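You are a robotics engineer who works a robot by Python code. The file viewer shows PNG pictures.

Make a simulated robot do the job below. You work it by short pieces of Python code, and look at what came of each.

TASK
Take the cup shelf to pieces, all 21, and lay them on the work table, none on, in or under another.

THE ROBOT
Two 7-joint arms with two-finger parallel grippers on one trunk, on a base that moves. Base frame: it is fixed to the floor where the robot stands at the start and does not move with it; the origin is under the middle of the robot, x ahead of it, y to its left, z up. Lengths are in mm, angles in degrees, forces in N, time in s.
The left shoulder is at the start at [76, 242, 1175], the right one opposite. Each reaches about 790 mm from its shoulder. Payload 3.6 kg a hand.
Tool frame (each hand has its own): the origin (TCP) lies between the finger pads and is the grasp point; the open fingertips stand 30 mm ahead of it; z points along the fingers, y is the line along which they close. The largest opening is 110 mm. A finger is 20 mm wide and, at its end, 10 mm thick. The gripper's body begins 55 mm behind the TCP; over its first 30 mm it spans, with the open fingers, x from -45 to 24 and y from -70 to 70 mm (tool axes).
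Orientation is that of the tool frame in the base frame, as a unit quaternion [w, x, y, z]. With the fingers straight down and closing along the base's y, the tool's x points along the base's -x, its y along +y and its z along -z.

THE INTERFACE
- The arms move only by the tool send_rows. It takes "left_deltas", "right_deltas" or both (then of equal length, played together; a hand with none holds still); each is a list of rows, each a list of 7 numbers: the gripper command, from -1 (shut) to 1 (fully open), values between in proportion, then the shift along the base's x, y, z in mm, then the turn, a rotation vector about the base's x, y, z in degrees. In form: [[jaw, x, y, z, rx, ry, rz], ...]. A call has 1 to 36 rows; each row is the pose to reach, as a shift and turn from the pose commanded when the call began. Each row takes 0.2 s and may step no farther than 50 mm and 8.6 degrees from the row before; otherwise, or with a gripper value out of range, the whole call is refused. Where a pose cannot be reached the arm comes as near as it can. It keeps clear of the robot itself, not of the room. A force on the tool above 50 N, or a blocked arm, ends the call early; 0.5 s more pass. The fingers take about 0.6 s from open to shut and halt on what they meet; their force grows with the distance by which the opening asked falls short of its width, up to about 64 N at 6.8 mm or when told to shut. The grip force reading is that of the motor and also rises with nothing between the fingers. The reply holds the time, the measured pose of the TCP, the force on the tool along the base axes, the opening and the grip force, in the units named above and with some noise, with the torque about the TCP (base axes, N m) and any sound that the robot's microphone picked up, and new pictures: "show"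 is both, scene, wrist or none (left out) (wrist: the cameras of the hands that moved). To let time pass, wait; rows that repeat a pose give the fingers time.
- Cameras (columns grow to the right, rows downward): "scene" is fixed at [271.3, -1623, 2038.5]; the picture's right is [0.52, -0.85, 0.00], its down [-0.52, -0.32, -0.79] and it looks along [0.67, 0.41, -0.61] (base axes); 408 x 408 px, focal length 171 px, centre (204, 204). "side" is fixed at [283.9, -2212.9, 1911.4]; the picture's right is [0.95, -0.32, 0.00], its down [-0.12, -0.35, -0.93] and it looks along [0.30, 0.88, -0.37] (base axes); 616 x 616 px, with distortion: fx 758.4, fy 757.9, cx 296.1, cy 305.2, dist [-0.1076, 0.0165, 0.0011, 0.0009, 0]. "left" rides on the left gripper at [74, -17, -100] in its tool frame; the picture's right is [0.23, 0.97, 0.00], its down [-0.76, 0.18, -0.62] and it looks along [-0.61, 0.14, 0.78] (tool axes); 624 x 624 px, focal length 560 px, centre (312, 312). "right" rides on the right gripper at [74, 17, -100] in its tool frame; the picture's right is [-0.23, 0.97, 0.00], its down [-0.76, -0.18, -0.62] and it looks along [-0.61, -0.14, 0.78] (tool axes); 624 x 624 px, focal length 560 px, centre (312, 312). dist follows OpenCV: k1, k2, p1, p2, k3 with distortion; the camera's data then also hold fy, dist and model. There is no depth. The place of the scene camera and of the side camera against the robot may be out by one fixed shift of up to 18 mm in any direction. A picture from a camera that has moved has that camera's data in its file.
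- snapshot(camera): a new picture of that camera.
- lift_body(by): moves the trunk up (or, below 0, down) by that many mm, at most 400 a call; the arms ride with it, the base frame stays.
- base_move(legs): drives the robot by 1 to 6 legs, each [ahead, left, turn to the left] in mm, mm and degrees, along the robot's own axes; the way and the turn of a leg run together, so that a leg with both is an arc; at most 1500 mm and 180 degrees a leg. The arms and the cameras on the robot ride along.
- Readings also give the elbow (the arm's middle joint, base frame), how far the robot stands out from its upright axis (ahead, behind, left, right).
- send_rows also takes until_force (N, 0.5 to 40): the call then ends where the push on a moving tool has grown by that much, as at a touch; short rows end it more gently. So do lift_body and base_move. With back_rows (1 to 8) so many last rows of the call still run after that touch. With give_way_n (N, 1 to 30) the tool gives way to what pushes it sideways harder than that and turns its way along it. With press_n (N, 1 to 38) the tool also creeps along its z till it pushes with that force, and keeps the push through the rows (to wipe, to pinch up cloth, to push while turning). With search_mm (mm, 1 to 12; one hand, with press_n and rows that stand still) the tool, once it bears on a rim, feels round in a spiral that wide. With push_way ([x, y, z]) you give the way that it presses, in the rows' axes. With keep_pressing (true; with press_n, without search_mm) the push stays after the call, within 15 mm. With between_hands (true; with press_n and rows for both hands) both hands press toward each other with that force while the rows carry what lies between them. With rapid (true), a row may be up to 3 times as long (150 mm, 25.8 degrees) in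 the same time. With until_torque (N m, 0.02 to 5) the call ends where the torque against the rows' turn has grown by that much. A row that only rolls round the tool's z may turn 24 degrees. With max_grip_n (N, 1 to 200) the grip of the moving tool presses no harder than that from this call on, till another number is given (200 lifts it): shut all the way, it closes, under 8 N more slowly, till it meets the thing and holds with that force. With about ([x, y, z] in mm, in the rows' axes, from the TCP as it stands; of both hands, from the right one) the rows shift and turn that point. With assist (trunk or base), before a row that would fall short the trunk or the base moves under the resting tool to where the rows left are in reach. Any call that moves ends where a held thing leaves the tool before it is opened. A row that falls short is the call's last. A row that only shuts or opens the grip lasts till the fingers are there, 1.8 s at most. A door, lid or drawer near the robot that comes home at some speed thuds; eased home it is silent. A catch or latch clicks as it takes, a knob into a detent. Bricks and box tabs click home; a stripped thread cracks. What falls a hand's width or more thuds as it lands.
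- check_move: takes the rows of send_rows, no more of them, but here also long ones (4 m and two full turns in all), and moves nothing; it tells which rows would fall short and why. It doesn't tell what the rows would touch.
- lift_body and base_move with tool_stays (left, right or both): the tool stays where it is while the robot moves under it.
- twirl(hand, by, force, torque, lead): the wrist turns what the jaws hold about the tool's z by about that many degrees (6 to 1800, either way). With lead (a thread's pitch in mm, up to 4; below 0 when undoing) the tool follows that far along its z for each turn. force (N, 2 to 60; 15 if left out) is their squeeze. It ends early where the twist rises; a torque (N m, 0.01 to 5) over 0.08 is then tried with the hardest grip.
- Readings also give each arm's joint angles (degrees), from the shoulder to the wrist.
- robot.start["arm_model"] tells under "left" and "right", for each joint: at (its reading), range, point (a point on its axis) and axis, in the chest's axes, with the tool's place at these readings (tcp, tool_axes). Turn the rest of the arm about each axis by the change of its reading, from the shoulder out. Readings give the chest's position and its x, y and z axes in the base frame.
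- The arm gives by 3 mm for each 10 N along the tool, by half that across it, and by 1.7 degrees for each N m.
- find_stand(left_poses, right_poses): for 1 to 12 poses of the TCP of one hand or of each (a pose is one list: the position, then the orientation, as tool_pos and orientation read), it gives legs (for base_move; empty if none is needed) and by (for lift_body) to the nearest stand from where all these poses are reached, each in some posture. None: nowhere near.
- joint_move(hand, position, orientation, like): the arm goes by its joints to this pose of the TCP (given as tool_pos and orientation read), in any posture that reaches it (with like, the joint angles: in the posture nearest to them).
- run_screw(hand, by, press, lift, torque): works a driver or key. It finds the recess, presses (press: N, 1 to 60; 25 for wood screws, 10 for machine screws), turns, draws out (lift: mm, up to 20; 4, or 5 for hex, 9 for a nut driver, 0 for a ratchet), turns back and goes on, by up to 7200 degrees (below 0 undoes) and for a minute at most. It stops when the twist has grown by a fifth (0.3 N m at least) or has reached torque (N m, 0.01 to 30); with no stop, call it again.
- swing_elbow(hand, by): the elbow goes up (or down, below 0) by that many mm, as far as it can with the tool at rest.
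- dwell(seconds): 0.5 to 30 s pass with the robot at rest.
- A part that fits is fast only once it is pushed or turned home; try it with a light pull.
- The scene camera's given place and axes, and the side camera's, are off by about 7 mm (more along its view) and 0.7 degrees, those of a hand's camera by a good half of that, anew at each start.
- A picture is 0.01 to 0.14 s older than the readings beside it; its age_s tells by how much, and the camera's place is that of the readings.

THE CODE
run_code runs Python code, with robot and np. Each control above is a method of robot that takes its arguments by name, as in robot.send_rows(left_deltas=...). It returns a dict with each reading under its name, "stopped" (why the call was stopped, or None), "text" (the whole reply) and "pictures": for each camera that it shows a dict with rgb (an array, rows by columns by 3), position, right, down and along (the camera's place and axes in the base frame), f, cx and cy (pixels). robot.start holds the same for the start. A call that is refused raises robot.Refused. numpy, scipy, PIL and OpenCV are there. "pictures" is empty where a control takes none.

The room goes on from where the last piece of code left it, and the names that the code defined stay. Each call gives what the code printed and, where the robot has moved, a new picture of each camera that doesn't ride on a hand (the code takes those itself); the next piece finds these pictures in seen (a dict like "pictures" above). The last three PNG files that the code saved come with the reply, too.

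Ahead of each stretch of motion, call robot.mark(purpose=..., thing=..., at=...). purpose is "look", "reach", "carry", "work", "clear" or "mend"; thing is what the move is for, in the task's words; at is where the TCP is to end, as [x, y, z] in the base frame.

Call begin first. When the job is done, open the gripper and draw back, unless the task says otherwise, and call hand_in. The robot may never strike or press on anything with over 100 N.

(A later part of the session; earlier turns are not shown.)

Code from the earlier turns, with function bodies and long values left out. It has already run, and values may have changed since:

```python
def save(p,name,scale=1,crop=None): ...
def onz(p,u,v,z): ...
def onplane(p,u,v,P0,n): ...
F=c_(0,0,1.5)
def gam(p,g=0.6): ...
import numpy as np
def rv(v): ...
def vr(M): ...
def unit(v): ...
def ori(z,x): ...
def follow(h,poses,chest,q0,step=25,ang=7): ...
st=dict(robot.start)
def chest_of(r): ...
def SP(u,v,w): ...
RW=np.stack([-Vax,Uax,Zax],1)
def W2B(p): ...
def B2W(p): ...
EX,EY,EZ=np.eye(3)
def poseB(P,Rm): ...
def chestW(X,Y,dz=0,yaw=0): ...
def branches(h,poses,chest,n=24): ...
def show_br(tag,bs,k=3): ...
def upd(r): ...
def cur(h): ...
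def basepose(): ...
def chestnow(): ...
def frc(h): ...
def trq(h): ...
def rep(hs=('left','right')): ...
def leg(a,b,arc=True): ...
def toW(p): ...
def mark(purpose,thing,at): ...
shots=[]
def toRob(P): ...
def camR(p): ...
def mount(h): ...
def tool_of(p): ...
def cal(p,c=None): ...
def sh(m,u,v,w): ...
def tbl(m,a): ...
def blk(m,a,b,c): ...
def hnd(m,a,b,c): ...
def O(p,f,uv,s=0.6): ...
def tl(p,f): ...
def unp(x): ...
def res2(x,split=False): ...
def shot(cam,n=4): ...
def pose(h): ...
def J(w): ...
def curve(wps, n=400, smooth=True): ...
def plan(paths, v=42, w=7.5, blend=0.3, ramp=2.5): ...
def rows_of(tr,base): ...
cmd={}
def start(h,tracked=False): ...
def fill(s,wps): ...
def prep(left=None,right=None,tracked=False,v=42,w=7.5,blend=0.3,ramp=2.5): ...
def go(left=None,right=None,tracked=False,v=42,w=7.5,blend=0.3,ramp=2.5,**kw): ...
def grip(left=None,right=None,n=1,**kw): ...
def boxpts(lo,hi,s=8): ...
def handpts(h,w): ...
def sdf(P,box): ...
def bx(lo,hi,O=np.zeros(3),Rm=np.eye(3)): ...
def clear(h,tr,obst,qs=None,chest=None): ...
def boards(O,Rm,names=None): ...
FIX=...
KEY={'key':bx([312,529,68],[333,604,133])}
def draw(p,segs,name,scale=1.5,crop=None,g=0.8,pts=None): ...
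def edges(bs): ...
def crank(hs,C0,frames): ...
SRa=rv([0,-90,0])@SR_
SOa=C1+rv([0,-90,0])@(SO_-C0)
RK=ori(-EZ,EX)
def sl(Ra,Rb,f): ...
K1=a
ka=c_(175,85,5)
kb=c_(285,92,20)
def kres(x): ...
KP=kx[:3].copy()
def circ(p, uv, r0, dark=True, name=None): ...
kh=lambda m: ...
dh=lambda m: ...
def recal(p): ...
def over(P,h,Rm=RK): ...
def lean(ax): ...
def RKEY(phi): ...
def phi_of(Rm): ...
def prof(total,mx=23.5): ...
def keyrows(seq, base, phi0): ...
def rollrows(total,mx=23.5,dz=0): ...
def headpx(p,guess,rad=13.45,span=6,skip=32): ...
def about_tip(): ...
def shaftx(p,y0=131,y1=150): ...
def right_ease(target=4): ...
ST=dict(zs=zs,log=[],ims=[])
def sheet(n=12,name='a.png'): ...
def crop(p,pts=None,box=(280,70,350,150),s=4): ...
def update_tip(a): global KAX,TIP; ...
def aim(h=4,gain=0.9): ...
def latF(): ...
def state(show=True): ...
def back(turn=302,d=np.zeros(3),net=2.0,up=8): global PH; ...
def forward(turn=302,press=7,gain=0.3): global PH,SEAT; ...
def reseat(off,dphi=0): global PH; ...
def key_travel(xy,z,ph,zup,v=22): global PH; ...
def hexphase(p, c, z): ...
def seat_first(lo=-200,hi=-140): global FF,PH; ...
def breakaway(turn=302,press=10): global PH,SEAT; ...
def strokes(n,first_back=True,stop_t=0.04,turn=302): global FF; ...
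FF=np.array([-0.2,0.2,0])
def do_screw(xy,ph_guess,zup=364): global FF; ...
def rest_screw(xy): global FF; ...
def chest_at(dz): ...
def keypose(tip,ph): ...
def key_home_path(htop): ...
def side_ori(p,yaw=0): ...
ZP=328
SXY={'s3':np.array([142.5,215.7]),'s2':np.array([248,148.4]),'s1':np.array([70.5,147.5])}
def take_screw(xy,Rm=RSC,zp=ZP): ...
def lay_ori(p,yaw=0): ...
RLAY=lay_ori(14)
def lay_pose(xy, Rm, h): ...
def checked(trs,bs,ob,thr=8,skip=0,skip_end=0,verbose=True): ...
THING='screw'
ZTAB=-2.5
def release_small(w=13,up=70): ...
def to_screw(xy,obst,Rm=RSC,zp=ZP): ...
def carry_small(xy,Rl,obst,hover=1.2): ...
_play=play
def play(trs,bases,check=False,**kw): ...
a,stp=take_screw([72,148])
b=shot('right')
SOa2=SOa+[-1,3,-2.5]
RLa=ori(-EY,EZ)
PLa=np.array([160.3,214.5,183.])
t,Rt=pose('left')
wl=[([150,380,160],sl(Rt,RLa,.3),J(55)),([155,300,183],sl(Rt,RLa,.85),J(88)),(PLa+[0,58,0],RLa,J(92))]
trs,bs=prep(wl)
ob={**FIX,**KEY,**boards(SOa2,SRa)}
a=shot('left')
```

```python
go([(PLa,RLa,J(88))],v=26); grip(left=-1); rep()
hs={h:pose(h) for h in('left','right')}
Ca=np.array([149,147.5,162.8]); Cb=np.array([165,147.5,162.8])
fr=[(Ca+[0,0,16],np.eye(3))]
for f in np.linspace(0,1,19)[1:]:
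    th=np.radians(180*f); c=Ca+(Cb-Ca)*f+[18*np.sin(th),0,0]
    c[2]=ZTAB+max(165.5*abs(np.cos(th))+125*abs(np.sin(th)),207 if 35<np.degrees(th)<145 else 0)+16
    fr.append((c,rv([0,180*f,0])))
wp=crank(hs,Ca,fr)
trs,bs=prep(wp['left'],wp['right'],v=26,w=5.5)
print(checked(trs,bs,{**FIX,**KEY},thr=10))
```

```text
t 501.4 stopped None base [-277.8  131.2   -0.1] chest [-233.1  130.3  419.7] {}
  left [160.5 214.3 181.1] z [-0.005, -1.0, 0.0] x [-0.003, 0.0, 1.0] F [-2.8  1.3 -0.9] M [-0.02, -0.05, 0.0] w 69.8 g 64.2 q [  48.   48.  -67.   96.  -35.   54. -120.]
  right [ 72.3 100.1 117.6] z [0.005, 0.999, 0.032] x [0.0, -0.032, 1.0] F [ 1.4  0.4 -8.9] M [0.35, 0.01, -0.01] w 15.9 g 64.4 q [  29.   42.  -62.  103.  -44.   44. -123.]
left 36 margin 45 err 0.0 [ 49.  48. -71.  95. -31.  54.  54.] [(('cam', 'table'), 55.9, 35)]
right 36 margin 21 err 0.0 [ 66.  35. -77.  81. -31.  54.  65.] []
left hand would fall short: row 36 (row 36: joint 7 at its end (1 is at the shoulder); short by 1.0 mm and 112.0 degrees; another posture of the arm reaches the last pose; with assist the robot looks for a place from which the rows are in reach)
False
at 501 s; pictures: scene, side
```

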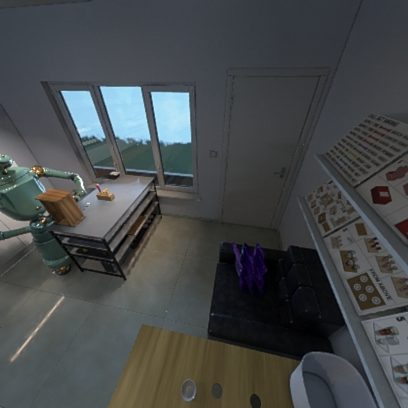

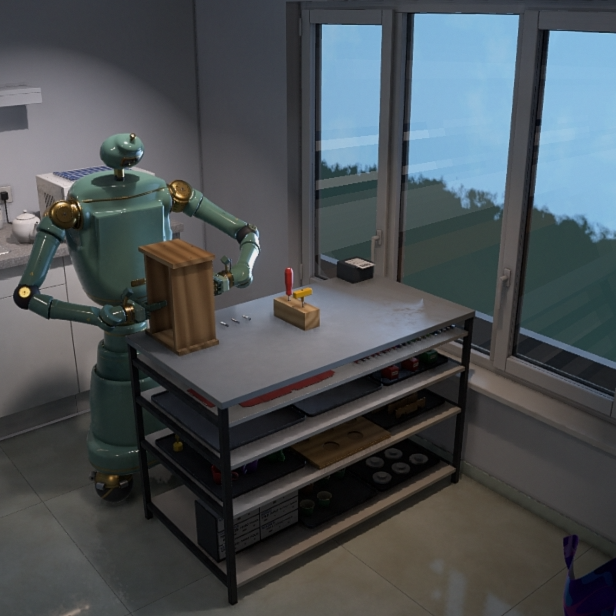

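```python
def rows_of(tr,base):
    out=[]; prev=np.zeros(3)
    for P,Rm,j in tr:
        d=vr(Rm@base[1].T); n=np.linalg.norm(d)
        if n>1e-6: d=min((d,d/n*(n-360),d/n*(n+360)),key=lambda x:np.linalg.norm(x-prev))
        prev=d; out.append([float(j)]+[float(x) for x in RW@(P-base[0])]+[float(x) for x in RW@d])
    return out
print(np.array(rows_of(trs['left'],bs['left']))[-3:])
if checked(trs,bs,{**FIX,**KEY},thr=10):
    mark('carry','cup shelf',wp['left'][-1][0])
    play(trs,bs); rep()
Rflip=rv([0,180,0]); SRb=Rflip@SRa; SOb=Cb+Rflip@(SOa2-Ca)
s=shot('side'); draw(s,edges(boards(SOb+[0,0,14],SRb).values()),'a.png',4,(60,200,320,420))
a=shot('left'); b=shot('right'); draw(a,edges(boards(SOb+[0,0,14],SRb).values()),'l.png',1); draw(b,edges(boards(SOb+[0,0,14],SRb).values()),'r.png',1);
```

```text
[[ -1.   -0.6   1.7 -12.1 164.6  59.3   0. ]
 [ -1.   -1.2   3.4 -17.6 167.6  60.4   0. ]
 [ -1.   -1.6   4.4 -20.9 169.3  61.    0. ]]
left 36 margin 45 err 0.0 [ 49.  48. -71.  95. -31.  54.  54.] [(('cam', 'table'), 55.9, 35)]
right 36 margin 21 err 0.0 [ 66.  35. -77.  81. -31.  54.  65.] []
t 509.1 stopped None base [-277.8  131.2   -0.1] chest [-232.1  129.4  420.6] {}
  left [157.4 215.2 160.1] z [-0.005, -1.0, -0.005] x [0.018, 0.005, -1.0] F [ -3.1   1.5 -14.7] M [0.02, -0.38, -0.2] w 69.8 g 64.2 q [  76.   47. -110.   94.    4.   54.   26.]
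  right [243.7 100.3 224.1] z [0.002, 1.0, -0.012] x [0.012, -0.012, -1.0] F [ 3.  -1.6 -8.5] M [0.41, -0.34, -0.05] w 15.9 g 63.9 q [  86.   34. -109.   80.    6.   54.   39.]
at 509 s; pictures: scene, side, a.png, l.png, r.png
```

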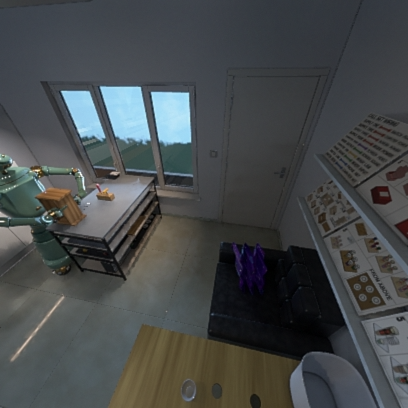

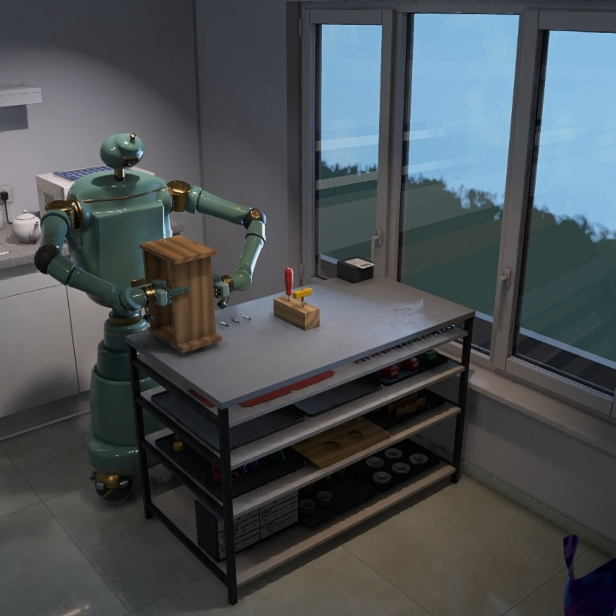

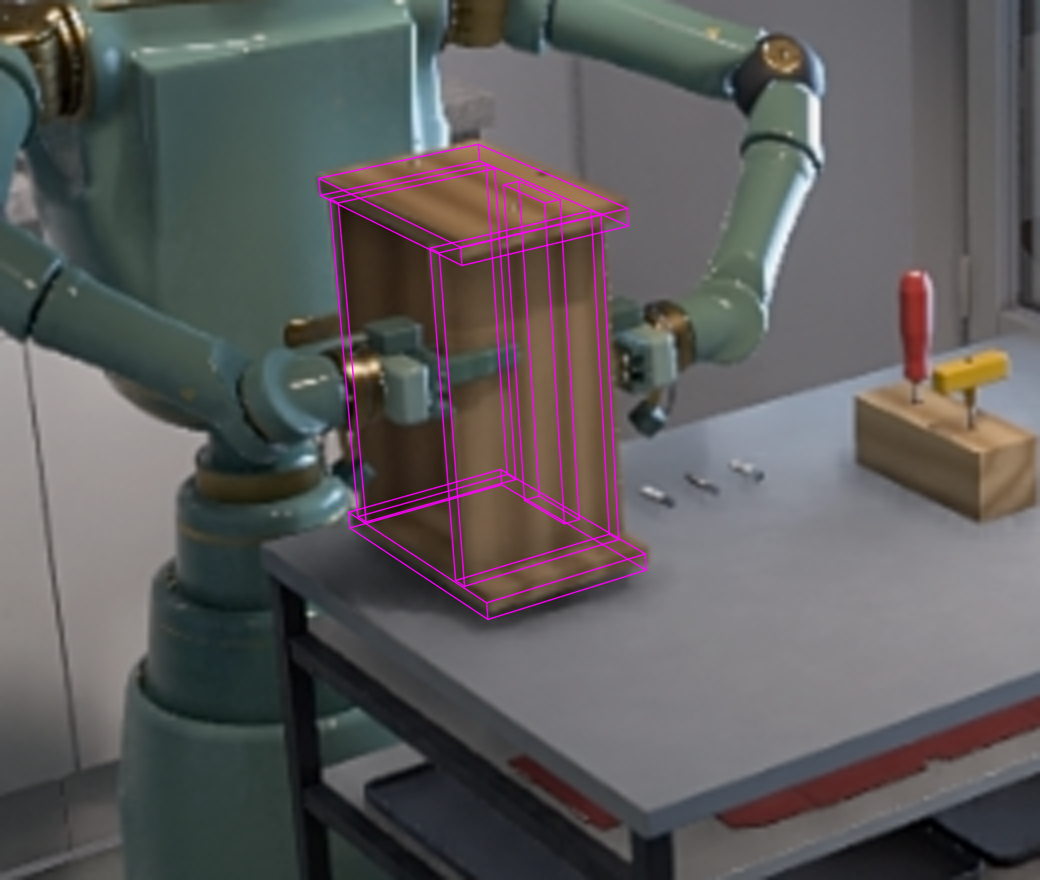

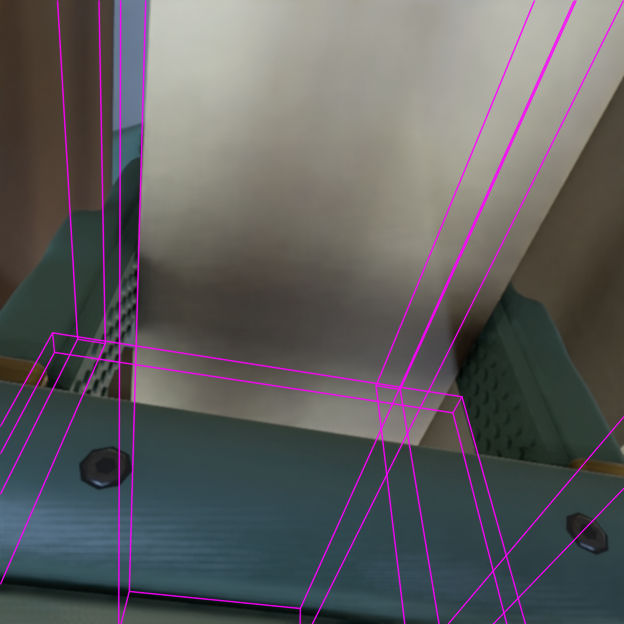

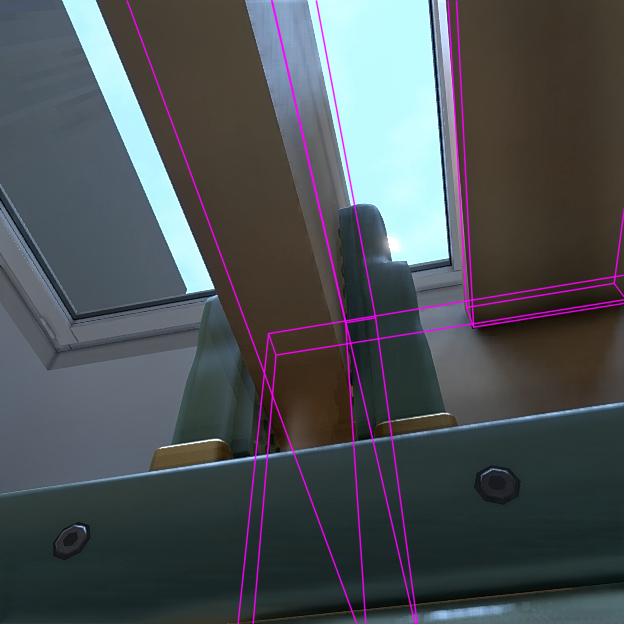

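```python
mark('carry','cup shelf',cmd['left'][0]-[0,0,18])
go([(cmd['left'][0]-[0,0,18.5],)],[(cmd['right'][0]-[0,0,18.5],)],tracked=True,v=4,ramp=2); rep()
```

```text
t 510.7 stopped None base [-277.7  131.3   -0.1] chest [-232.2  129.6  420.7] {}
  left [157.4 215.9 142.5] z [-0.003, -1.0, 0.004] x [0.006, -0.004, -1.0] F [ -1.9   2.1 -10.7] M [-0.14, -0.0, -0.2] w 69.8 g 63.8 q [  74.   46. -110.   91.    4.   57.   24.]
  right [245.2 101.  206.7] z [0.003, 1.0, -0.022] x [0.003, -0.022, -1.0] F [ 4.2 -0.  -5.2] M [0.11, 0.02, -0.07] w 15.9 g 63.9 q [  84.   33. -109.   78.    5.   56.   38.]
at 511 s; pictures: scene, side
```

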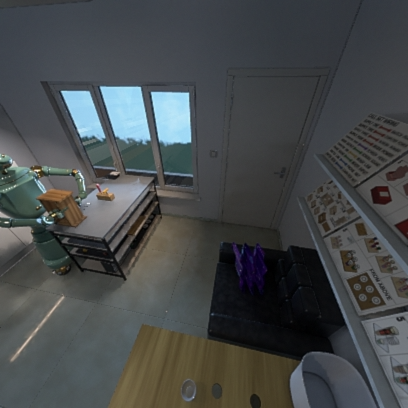

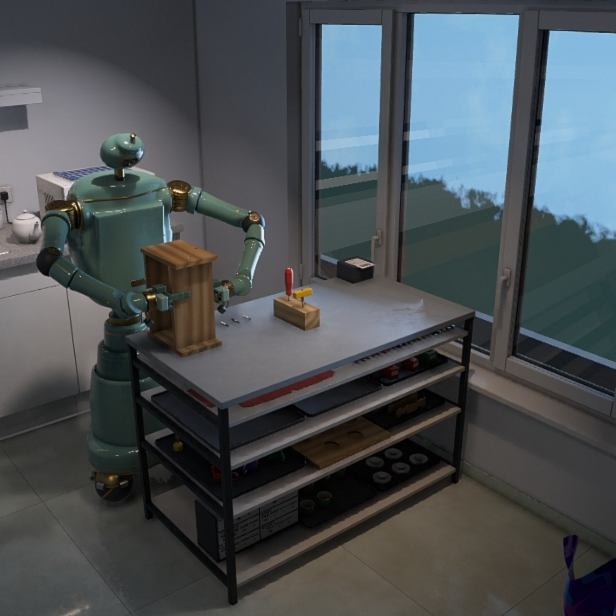

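```python
go([(cmd['left'][0]-[0,0,3.5],)],[(cmd['right'][0]-[-0.3,0,4],)],tracked=True,v=2,ramp=1); rep()
```

```text
t 511.7 stopped None base [-277.6  131.3   -0.1] chest [-232.6  129.4  420.8] {}
  left [157.6 215.7 142. ] z [-0.003, -1.0, 0.002] x [0.001, -0.002, -1.0] F [ 1.6  1.4 -1.1] M [0.48, 0.36, -0.25] w 69.8 g 63.7 q [  74.   46. -110.   90.    4.   57.   24.]
  right [246.  101.4 205.2] z [0.0, 1.0, -0.024] x [0.0, -0.024, -1.0] F [ 4.1 -1.3  1. ] M [0.01, 0.15, -0.09] w 15.9 g 63.8 q [  84.   33. -109.   78.    5.   56.   38.]
at 512 s; pictures: scene, side
```

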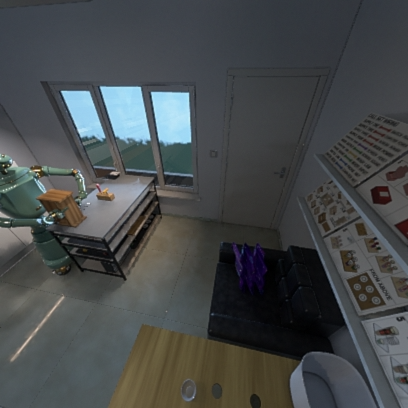

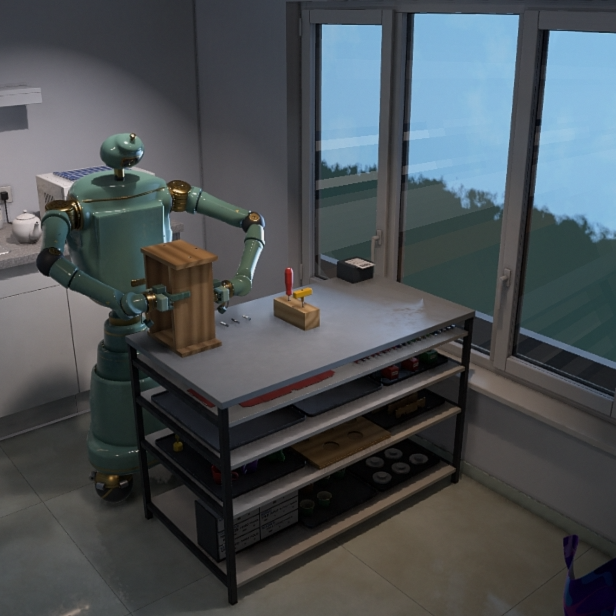

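```python
SOb=SOb+[2.5,0,0]
ob={**FIX,**KEY,**boards(SOb,SRb)}
t,Rt=pose('left'); mark('clear','cup shelf',t+[0,55,5])
grip(left=J(92))
mark('reach','hex key',KP)
wl=[(t+[0,54,4],Rt,J(94)),([215,335,230],sl(Rt,RK,.4),J(100)),([295,450,275],sl(Rt,RK,.85),1),([321,555,235],RK,1),([321,568,185],RK,1)]
trs,bs=prep(wl)
if checked(trs,bs,ob,thr=10,skip=3): play(trs,bs)
a=shot('left',8); K4=a; rep(); save(gam(a,.7),'a.png',5,(175,85,455,245)); save(gam(a,.55),'b.png',20,(285,92,330,132))
```

```text
left 22 margin 41 err 0.0 [  97.   43. -103.   49. -111.   97.  -25.] [(('body', 'driver'), 17.0, 2), (('finger', 'top'), 23.1, 0), (('arm', 'driver'), 24.3, 1), (('finger', 'key'), 27.2, 18)]
t 518.5 stopped None base [-277.8  131.2   -0.1] chest [-232.9  129.5  416.3] {}
  left [320.8 569.6 178.4] z [-0.002, -0.004, -1.0] x [1.0, -0.005, -0.002] F [ 0.5 -0.5 -0.5] M [0.03, -0.04, 0.02] w 109.6 g 0.0 q [ 106.   41. -124.   48.  -91.   88.  -24.]
  right [245.5 101.5 205.1] z [0.0, 1.0, -0.022] x [0.001, -0.022, -1.0] F [ 4.5 -0.7  1.1] M [0.03, 0.15, -0.27] w 15.9 g 63.9 q [  84.   33. -109.   78.    5.   55.   38.]
at 518 s; pictures: scene, side, a.png, b.png
```

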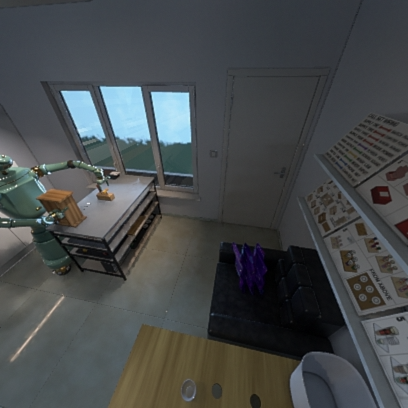

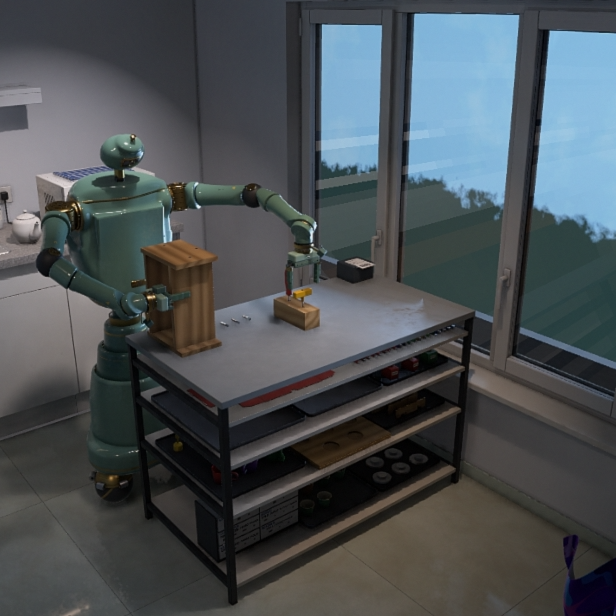

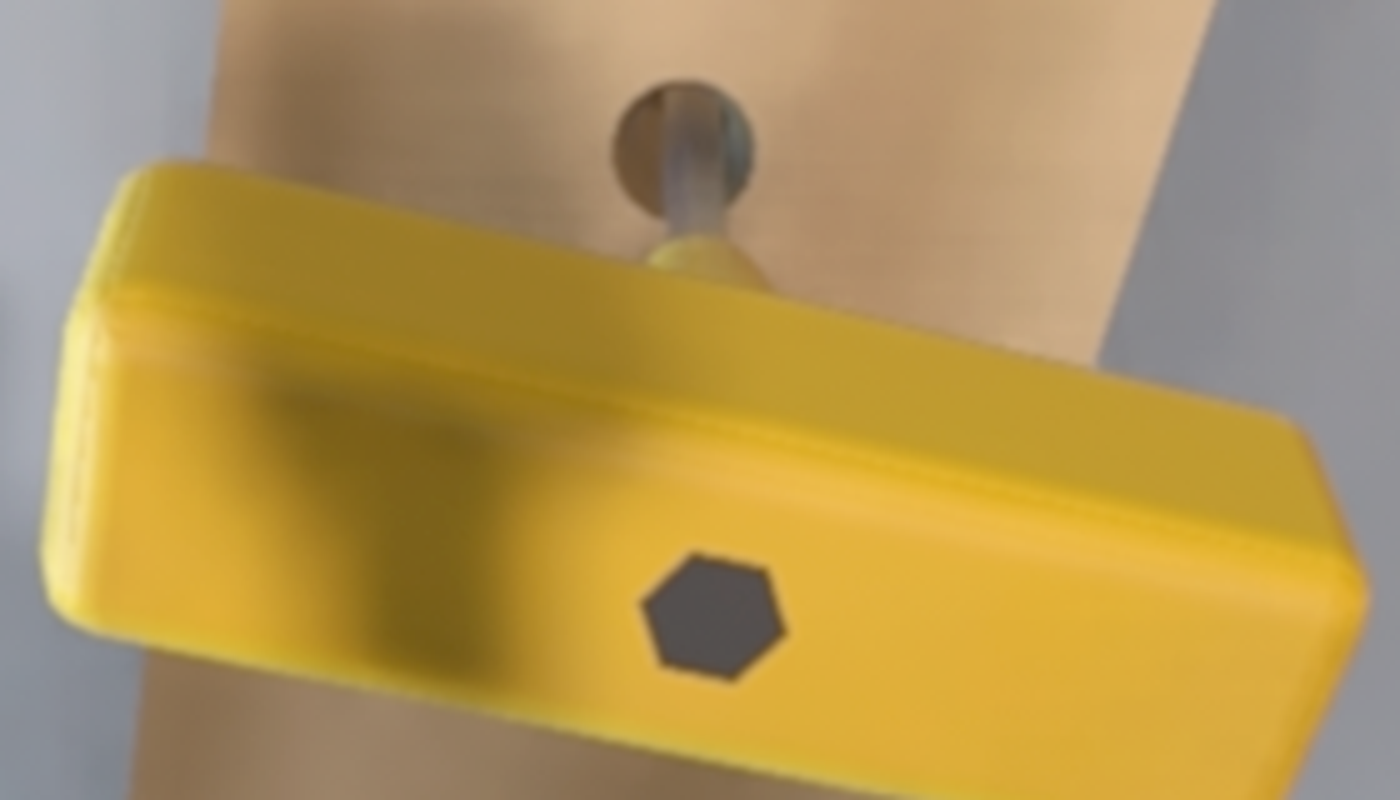

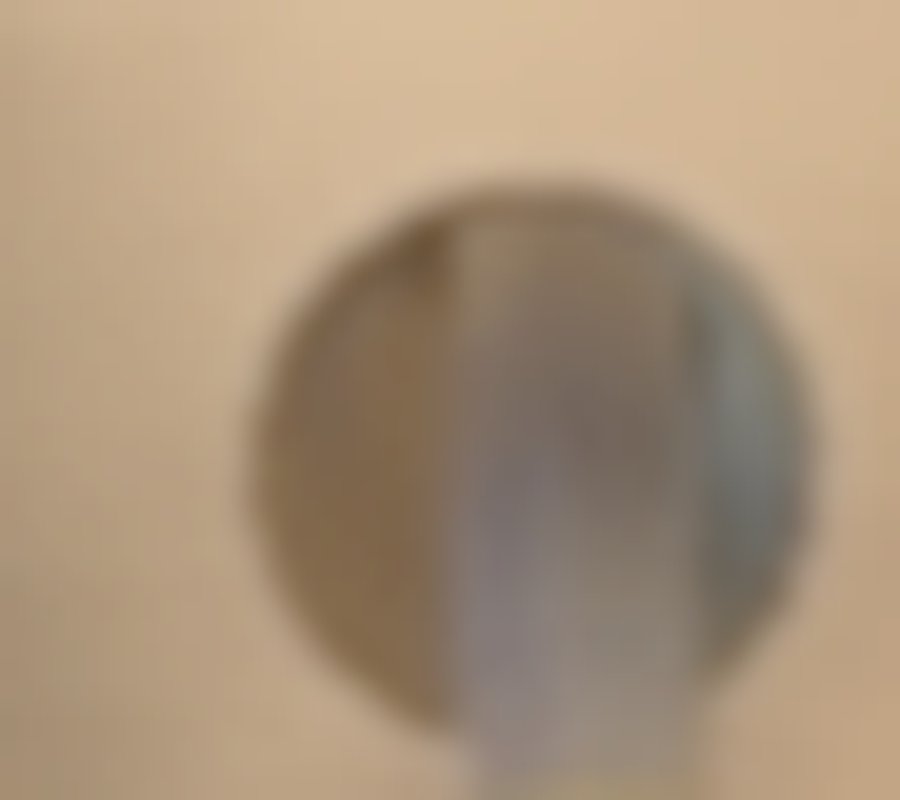

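```python
K1=recal(K1)
h1=onz(K1,*ka(704,521),133.6)-onz(K1,*kb(425,435),68.7)
hx=onz(K4,*ka(713,617),133.6); ho=onz(K4,*kb(535,465),68.7); off=hx-ho; print(h1,hx,ho,off)
axk=unit([off[0],off[1],130]); RKg=rv(np.degrees(np.cross(EZ,axk)))@RK
KP2=hx-axk*10.7; print(KP2,vr(RKg@RK.T))
mark('reach','hex key',KP2)
go([(KP2-RKg[:,2]*25,RKg,J(100)),(KP2,RKg,J(90))],v=22)
grip(left=-1); rep(('left',))
t,Rt=pose('left'); print(t-KP2)
a=shot('left',6); save(gam(a,.8),'a.png',1.5)
```

```text
[ 1.4 -3.3 64.9] [316.9 567.2 133.6] [320.4 569.5  68.7] [-3.5 -2.4 64.9]
[317.2 567.3 122.9] [ 1.  -1.5  0. ]
t 521.2 stopped None base [-277.8  131.2   -0.1] chest [-232.9  129.5  416.3] {}
  left [317.7 568.6 122.7] z [0.03, 0.016, -0.999] x [1.0, 0.002, 0.03] F [-0.1  0.6  0.8] M [-0.03, 0.0, 0.01] w 75.1 g 63.6 q [  99.   41. -122.   50.  -92.   79.  -17.]
[-0.4  1.1 -0.3]
at 521 s; pictures: scene, side, a.png
```

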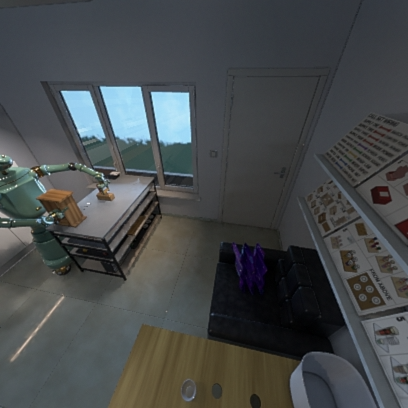

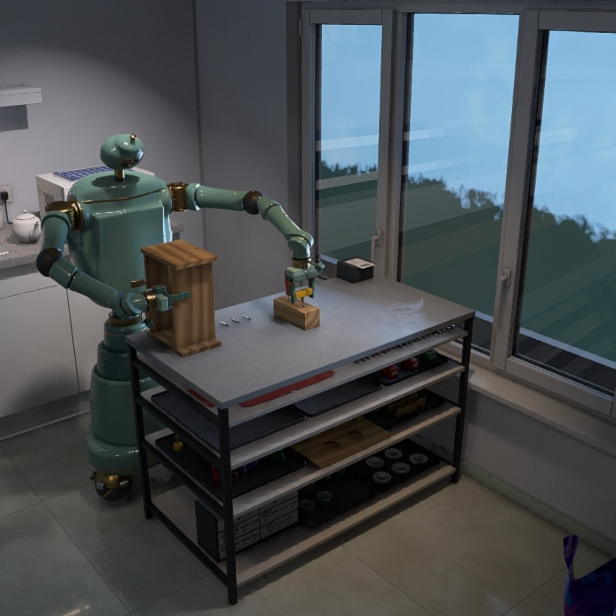

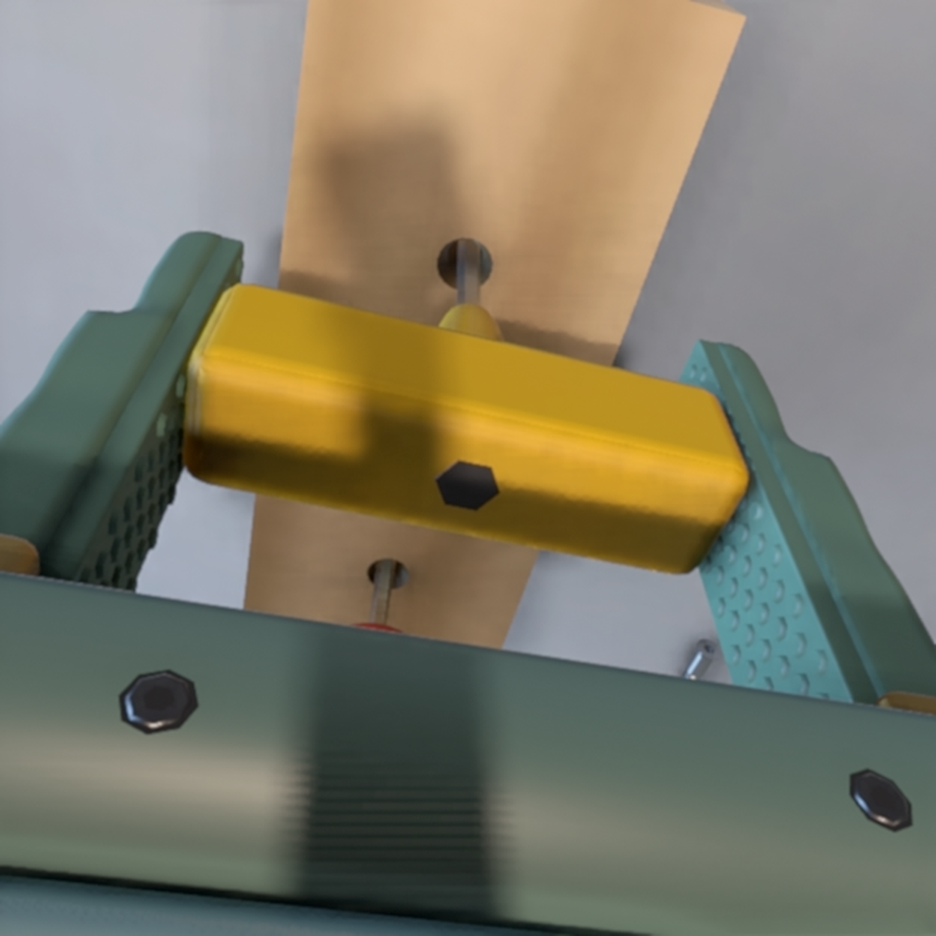

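```python
SCB={n:(SOb+SRb@[u,331,w]) for n,(u,w) in dict(s1=(79.7,202),s2=(79.6,24),s3=(146.7,131)).items()}; print(SCB)
TIP=np.array([0,0,119.]); HEXP=np.array([0.3,0,-12.]); KAX=unit(TIP-HEXP); ZF=328
t,Rt=pose('left')
mark('carry','hex key',np.r_[SCB['s3'][:2],ZF+135])
wl=[(t-Rt[:,2]*45,Rt),(t-Rt[:,2]*100,RK),keypose([312,535,200],-25),keypose([262,390,345],-80),keypose([190,245,372],-130),keypose(np.r_[SCB['s3'][:2],ZF+17],-150)]
trs,bs=prep(wl,v=[20,30,45,45,45,35],w=8.2,blend=0.2)
tips=np.array([P+Rm@TIP for P,Rm,j in trs['left']]); print({k:round(sdf(tips[6:],b).min()) for k,b in ob.items()}); print(tips[:7])
if checked(trs,bs,{k:v for k,v in ob.items() if k!='key'},thr=10): play(trs,bs); PH=-150
rep(); a=shot('left',8); save(gam(a,.7),'a.png',10,(280,60,355,150)); save(gam(a,.8),'l.png',1.5)
```

```text
{'s1': array([245. , 147. , 327.6]), 's2': array([ 67. , 146.9, 327.6]), 's3': array([174. , 214. , 327.9])}
{'table': 156, 'block': 87, 'driver': 62, 'box': 512, 'key': 22, 'A': 17, 'B': 333, 'top': 70, 'bot': 106, 'rail': 33}
[[319.8 570.2   9. ]
 [319.5 570.   20.8]
 [318.9 569.7  39.2]
 [317.4 568.8  63.8]
 [315.1 566.5  93.1]
 [313.7 559.8 123.9]
 [312.9 549.7 155.3]]
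left 25 margin 30 err 0.0 [ 136.   21. -101.   85.  -95.  120. -128.] [(('body', 'driver'), 15.3, 1), (('finger', 'block'), 29.5, 0), (('finger', 'driver'), 51.8, 5)]
t 526.6 stopped None base [-277.8  131.2   -0.1] chest [-234.1  128.2  419.4] {}
  left [176.6 212.2 463.6] z [-0.008, -0.006, -1.0] x [-0.867, -0.498, 0.01] F [-0.4  0.6 -1. ] M [0.01, -0.0, 0.04] w 75.1 g 63.4 q [ 141.   20. -109.   85.  -86.  113. -128.]
  right [244.2 101.6 205.3] z [0.005, 1.0, -0.023] x [0.002, -0.023, -1.0] F [ 3.2 -0.1  1.2] M [-0.01, 0.1, -0.03] w 15.9 g 64.0 q [  84.   33. -109.   78.    5.   56.   38.]
at 527 s; pictures: scene, side, a.png, l.png
```

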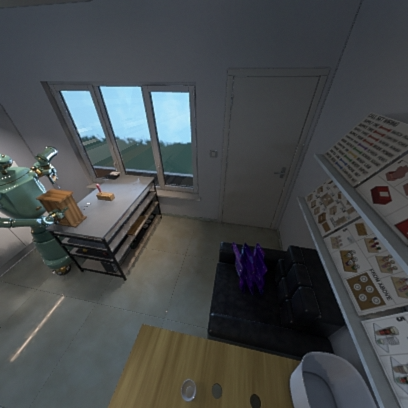

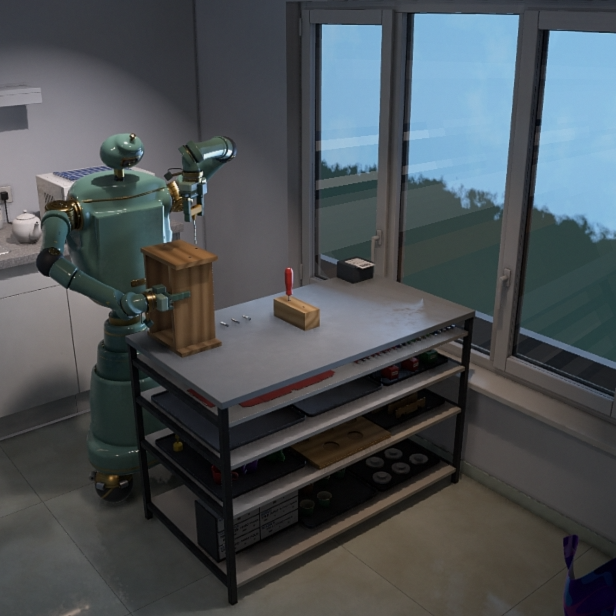

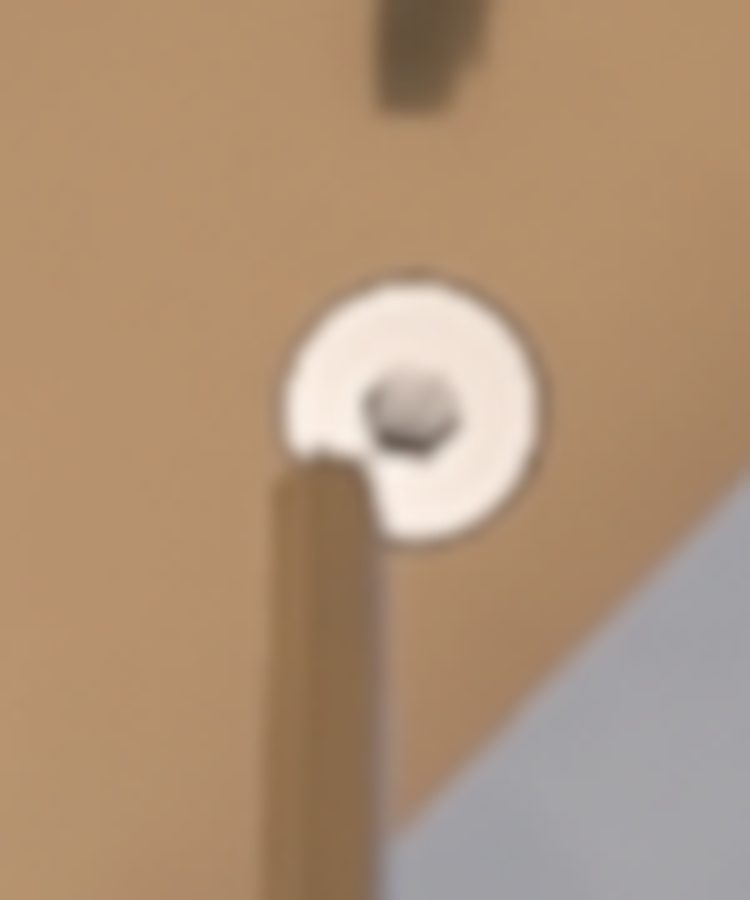

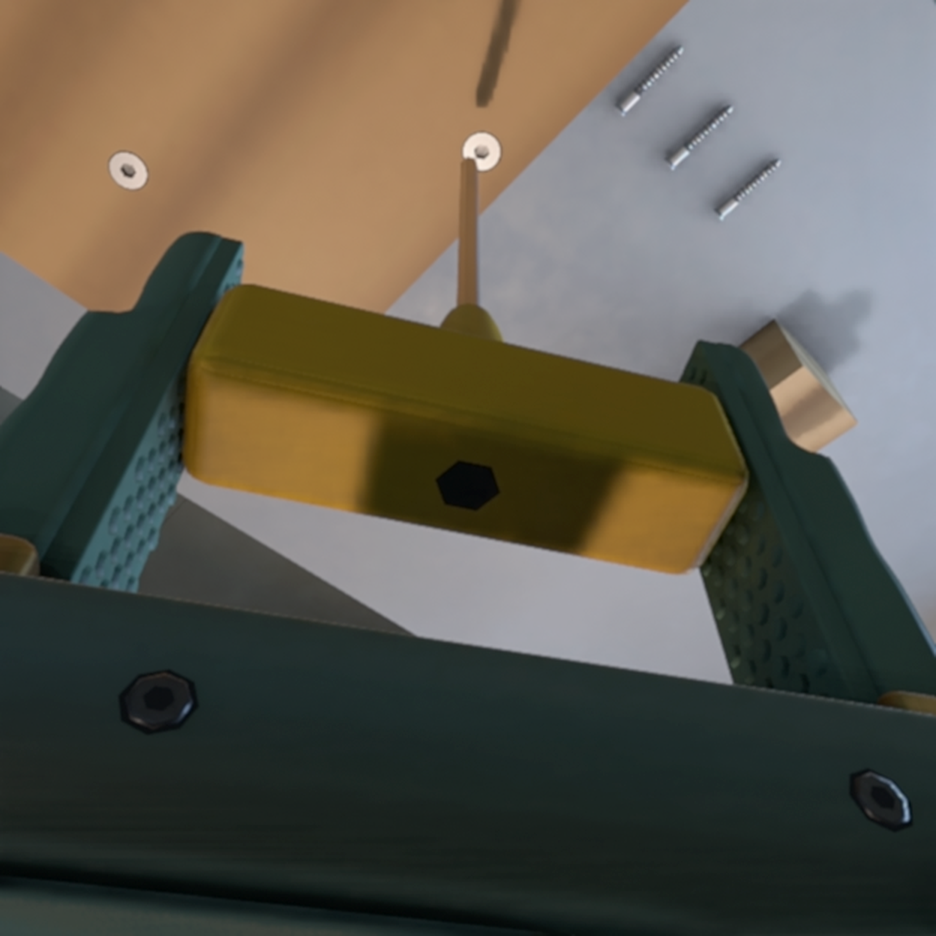

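```python
t,Rt=a['tool']; LEN=119.
HEXP=Rt.T@(onplane(a,*F(467,485),t+Rt[:,2]*-12,Rt[:,2])-t); SEAT=np.array([311.8,111.6])
def update_tip(a):
    global TIP,KAX
    t,Rt=a['tool']; TIP=Rt.T@(onplane(a,*SEAT,t+Rt[:,2]*(LEN-3.2),Rt[:,2])-t); KAX=unit(TIP-HEXP); TIP=TIP+KAX*3.2
update_tip(a); print(TIP,HEXP)
print('s1',onz(a,*F(128,171),ZF),'s3',onz(a,*F(482,151),ZF))
_headpx=headpx
def headpx(p,guess,rad=13.45,span=6,skip=32): return _headpx(p,guess,rad,14 if span==9 else span,skip if span!=9 else 25)
print(rest_screw(SCB['s3'][:2])); sheet(4); rep()
```

```text
[  0.6  -0.  119. ] [  2.5  -0.6 -12. ]
s1 [244.6 147.5 328. ] s3 [173.8 215.1 328. ]
j7-phi 22 [140.7, 19.5, -109.0, 84.6, -85.7, 113.1, -128.2]
socket [174.2 215.3 328. ] corner 59.5 0.2 phi -150.5
h 7.2 d [-0.2 -1.4  0. ]
   Fz 2.4 lat [0.5 0.8] px [312.4 111.9] off if on top [0.7 0.9] tip [174.9 216.8 324.3] lean [1.  0.9]
1 z 325.4 Mz -0.63 Fz 8.6 lat [ 0.5 -0.2] px [312.2 113.1] Fr [ 5.4 -1.3 -0.3] [0.09, 0.1, 0.06] 
ok
t 533.2 stopped None base [-277.7  131.3   -0.1] chest [-234.5  128.3  419.5] {}
  left [174.6 215.5 444.7] z [-0.009, 0.006, -1.0] x [-0.652, 0.758, 0.011] F [0.4 0.2 8.6] M [-0.02, -0.07, -0.63] w 75.1 g 63.6 q [ 142.   20. -112.   88.  -83.  108.  155.]
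  right [244.1 101.6 205.3] z [0.002, 1.0, -0.023] x [0.002, -0.023, -1.0] F [ 5.4 -1.3 -0.3] M [0.09, 0.1, 0.06] w 15.9 g 63.5 q [  84.   33. -109.   78.    5.   56.   38.]
at 533 s; pictures: scene, side, a.png
```

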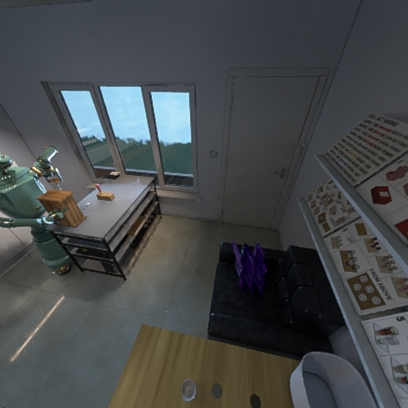

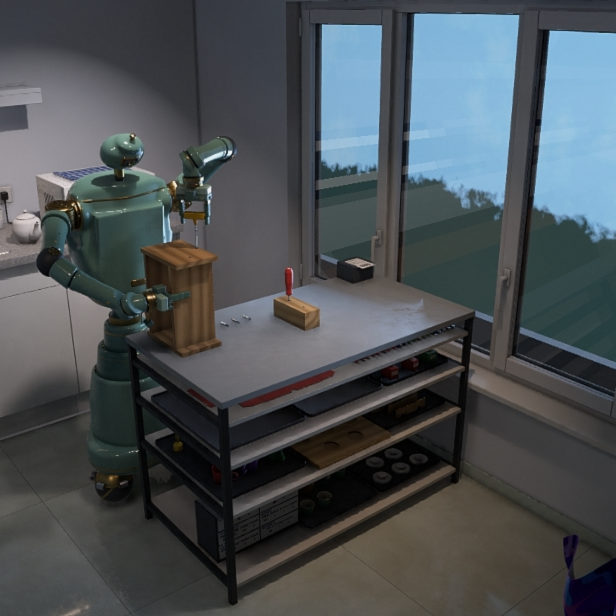

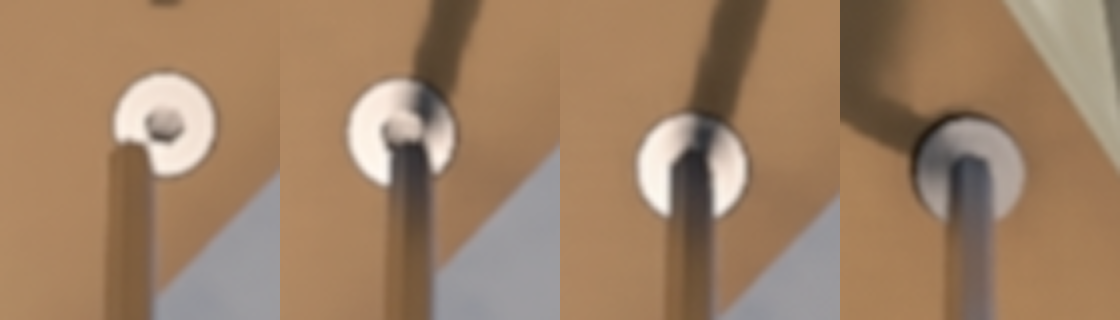

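```python
SEAT=np.array([312.2,112.9])
def strokes(n,first_back=True,stop_t=0.04,turn=302):
    global FF
    for i in range(n):
        if i or first_back:
            Fz0=max(frc('left')[2]+1,0)
            if back(turn,d=FF,net=float(Fz0*0.3-0.8),up=float(Fz0*0.3+5.5)): return 'stop'
            Fz,hp,off=state(False); e=np.zeros(3)
            if Fz>7:
                e=reseat(off); print('   reseat',Fz,e[:2]); Fz,hp,off=state()
                if Fz>7: return 'not seated'
            e=e+0.5*latF(); FF=np.clip(FF+0.3*e,-1.2,1.2); print('  seat Fz',round(Fz,1),'e',e[:2],end=' | ')
        M,stp=forward(turn,gain=0.45)
        if stp: return 'stop'
        if abs(M)<stop_t and (ST['n']>=12 or ST['log'][-1][0]-ST['log'][-2][0]>3.8): return 'no torque'
    return 'go on'
print(strokes(13)); sheet(8)
```

```text
seat Fz 4.5 e [0.1 0.8] | 2 z 328.8 Mz -0.61 Fz 6.0 lat [ 0. -1.] px [311.8 113.7] Fr [ 4.3  0.5 -0.3]  
  seat Fz 0.8 e [ 0.2 -0.4] | 3 z 330.4 Mz -0.55 Fz 7.7 lat [-1.2  1.2] px [311.4 114.5] Fr [ 4.8 -0.8  0.1]  
  seat Fz 1.0 e [-0.3 -0.2] | 4 z 333.9 Mz -0.38 Fz 6.8 lat [0.5 0.1] px [311.2 115.2] Fr [ 4.5 -1.4 -0.2]  
  seat Fz 3.1 e [-0.   0.1] | 5 z 335.6 Mz -0.46 Fz 7.0 lat [-0.9  1.6] px [310.8 115.6] Fr [ 4.6 -0.7  0.8]  
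  seat Fz 2.2 e [-0.7  0.5] | 6 z 338.2 Mz -0.44 Fz 6.1 lat [-1.3  0.7] px [310.8 116. ] Fr [4.8 0.1 1. ]  
  seat Fz 3.5 e [-0.   0.4] | 7 z 340.8 Mz -0.34 Fz 5.6 lat [ 0.  -0.2] px [310.8 116.4] Fr [ 5.  -0.6  0.9]  
   reseat 11.6 [-0.8  0. ]
   Fz 3.5 lat [0.  0.1] px [310.6 116.5] off if on top [1.1 0.3] tip [174.1 218.5 342. ] lean [2.4 0.6]
  seat Fz 3.5 e [-0.8  0. ] | 8 z 342.6 Mz -0.33 Fz 6.1 lat [ 0.4 -0.5] px [310.8 116.6] Fr [3.7 0.5 0.8]  
  seat Fz 5.5 e [ 0.2 -0.1] | 9 z 345.6 Mz -0.18 Fz 8.7 lat [ 0.9 -0.5] px [310.6 116.6] Fr [4.2 0.5 2. ]  
  seat Fz 4.7 e [ 0.3 -0.4] | 10 z 348.6 Mz -0.21 Fz 9.1 lat [ 1.  -0.8] px [310.5 116.6] Fr [3.4 0.5 1.9]  
  seat Fz 1.7 e [ 0.3 -0.6] | 11 z 349.9 Mz -0.17 Fz 5.8 lat [ 0.6 -0.9] px [310.6 116.6] Fr [ 5.3 -0.7  1.3]  
  seat Fz 2.2 e [-0.2 -0.3] | 12 z 352.3 Mz -0.13 Fz 6.4 lat [ 0.2 -0.5] px [310.4 116.5] Fr [ 3.3 -0.3  2.6]  
  seat Fz 3.4 e [0. 0.] | 13 z 354.3 Mz -0.01 Fz 5.4 lat [ 0.6 -1.6] px [310.4 116.6] Fr [4.  0.5 2.3]  
no torque
at 628 s; pictures: scene, side, a.png
```

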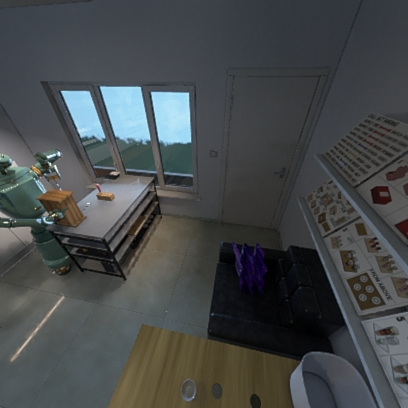

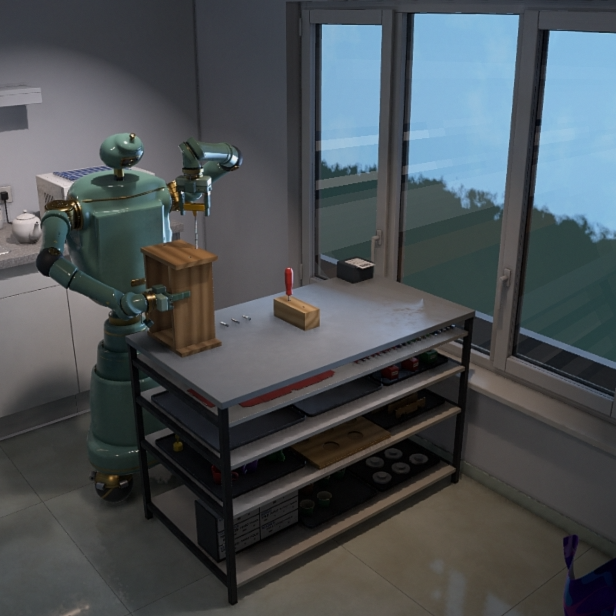

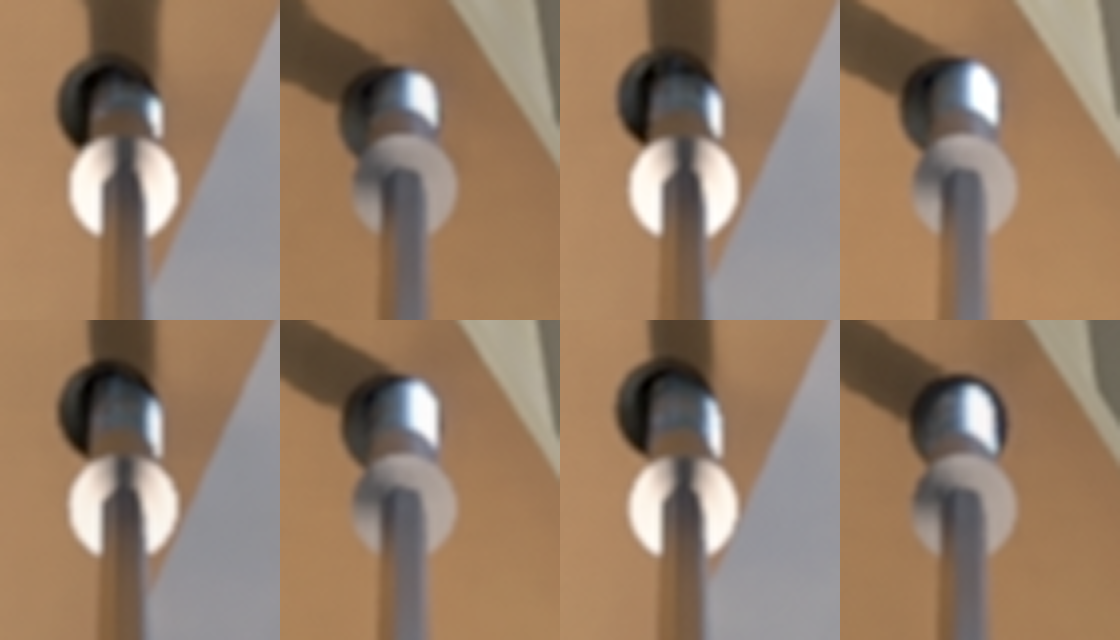

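```python
t,Rt=shots[-1]['tool']
save(gam(shots[-1],.8),'l.png',1.5)
res_=do_screw(np.array([244.6,147.5]),-152,zup=368); print(res_); sheet(4); rep()
```

```text
j7-phi 7 [131.3, 1.3, -108.6, 52.8, -92.4, 122.0, -144.8]
socket [244.5 146.8 328. ] corner 1.1 0.12 phi -148.9
h 5.6 d [-0.3  0.2  0. ]
   Fz 0.1 lat [ 0.6 -1.9] px [310.2 116.2] off if on top [0.7 0.5] tip [242.5 148.8 325.3] lean [ 0.3 -0.6]
1 z 326.5 Mz -0.6 Fz 10.6 lat [ 1.7 -1. ] px [310.2 118. ] Fr [ 4.5 -0.1  3.2] [0.02, 0.21, -0.16] 
ok
t 638.5 stopped None base [-277.7  131.3   -0.1] chest [-235.3  128.6  420.6] {}
  left [244.2 149.  446.2] z [-0.021, 0.006, -1.0] x [-0.821, 0.57, 0.02] F [ 0.3 -2.1 10.6] M [-0.12, -0.2, -0.6] w 75.3 g 63.3 q [ 128.    2. -103.   56. -100.  124.  154.]
  right [243.9 102.1 205.8] z [0.005, 1.0, -0.023] x [0.002, -0.023, -1.0] F [ 4.5 -0.1  3.2] M [0.02, 0.21, -0.16] w 15.9 g 63.9 q [  83.   33. -109.   78.    5.   56.   38.]
at 639 s; pictures: scene, side, l.png, a.png
```

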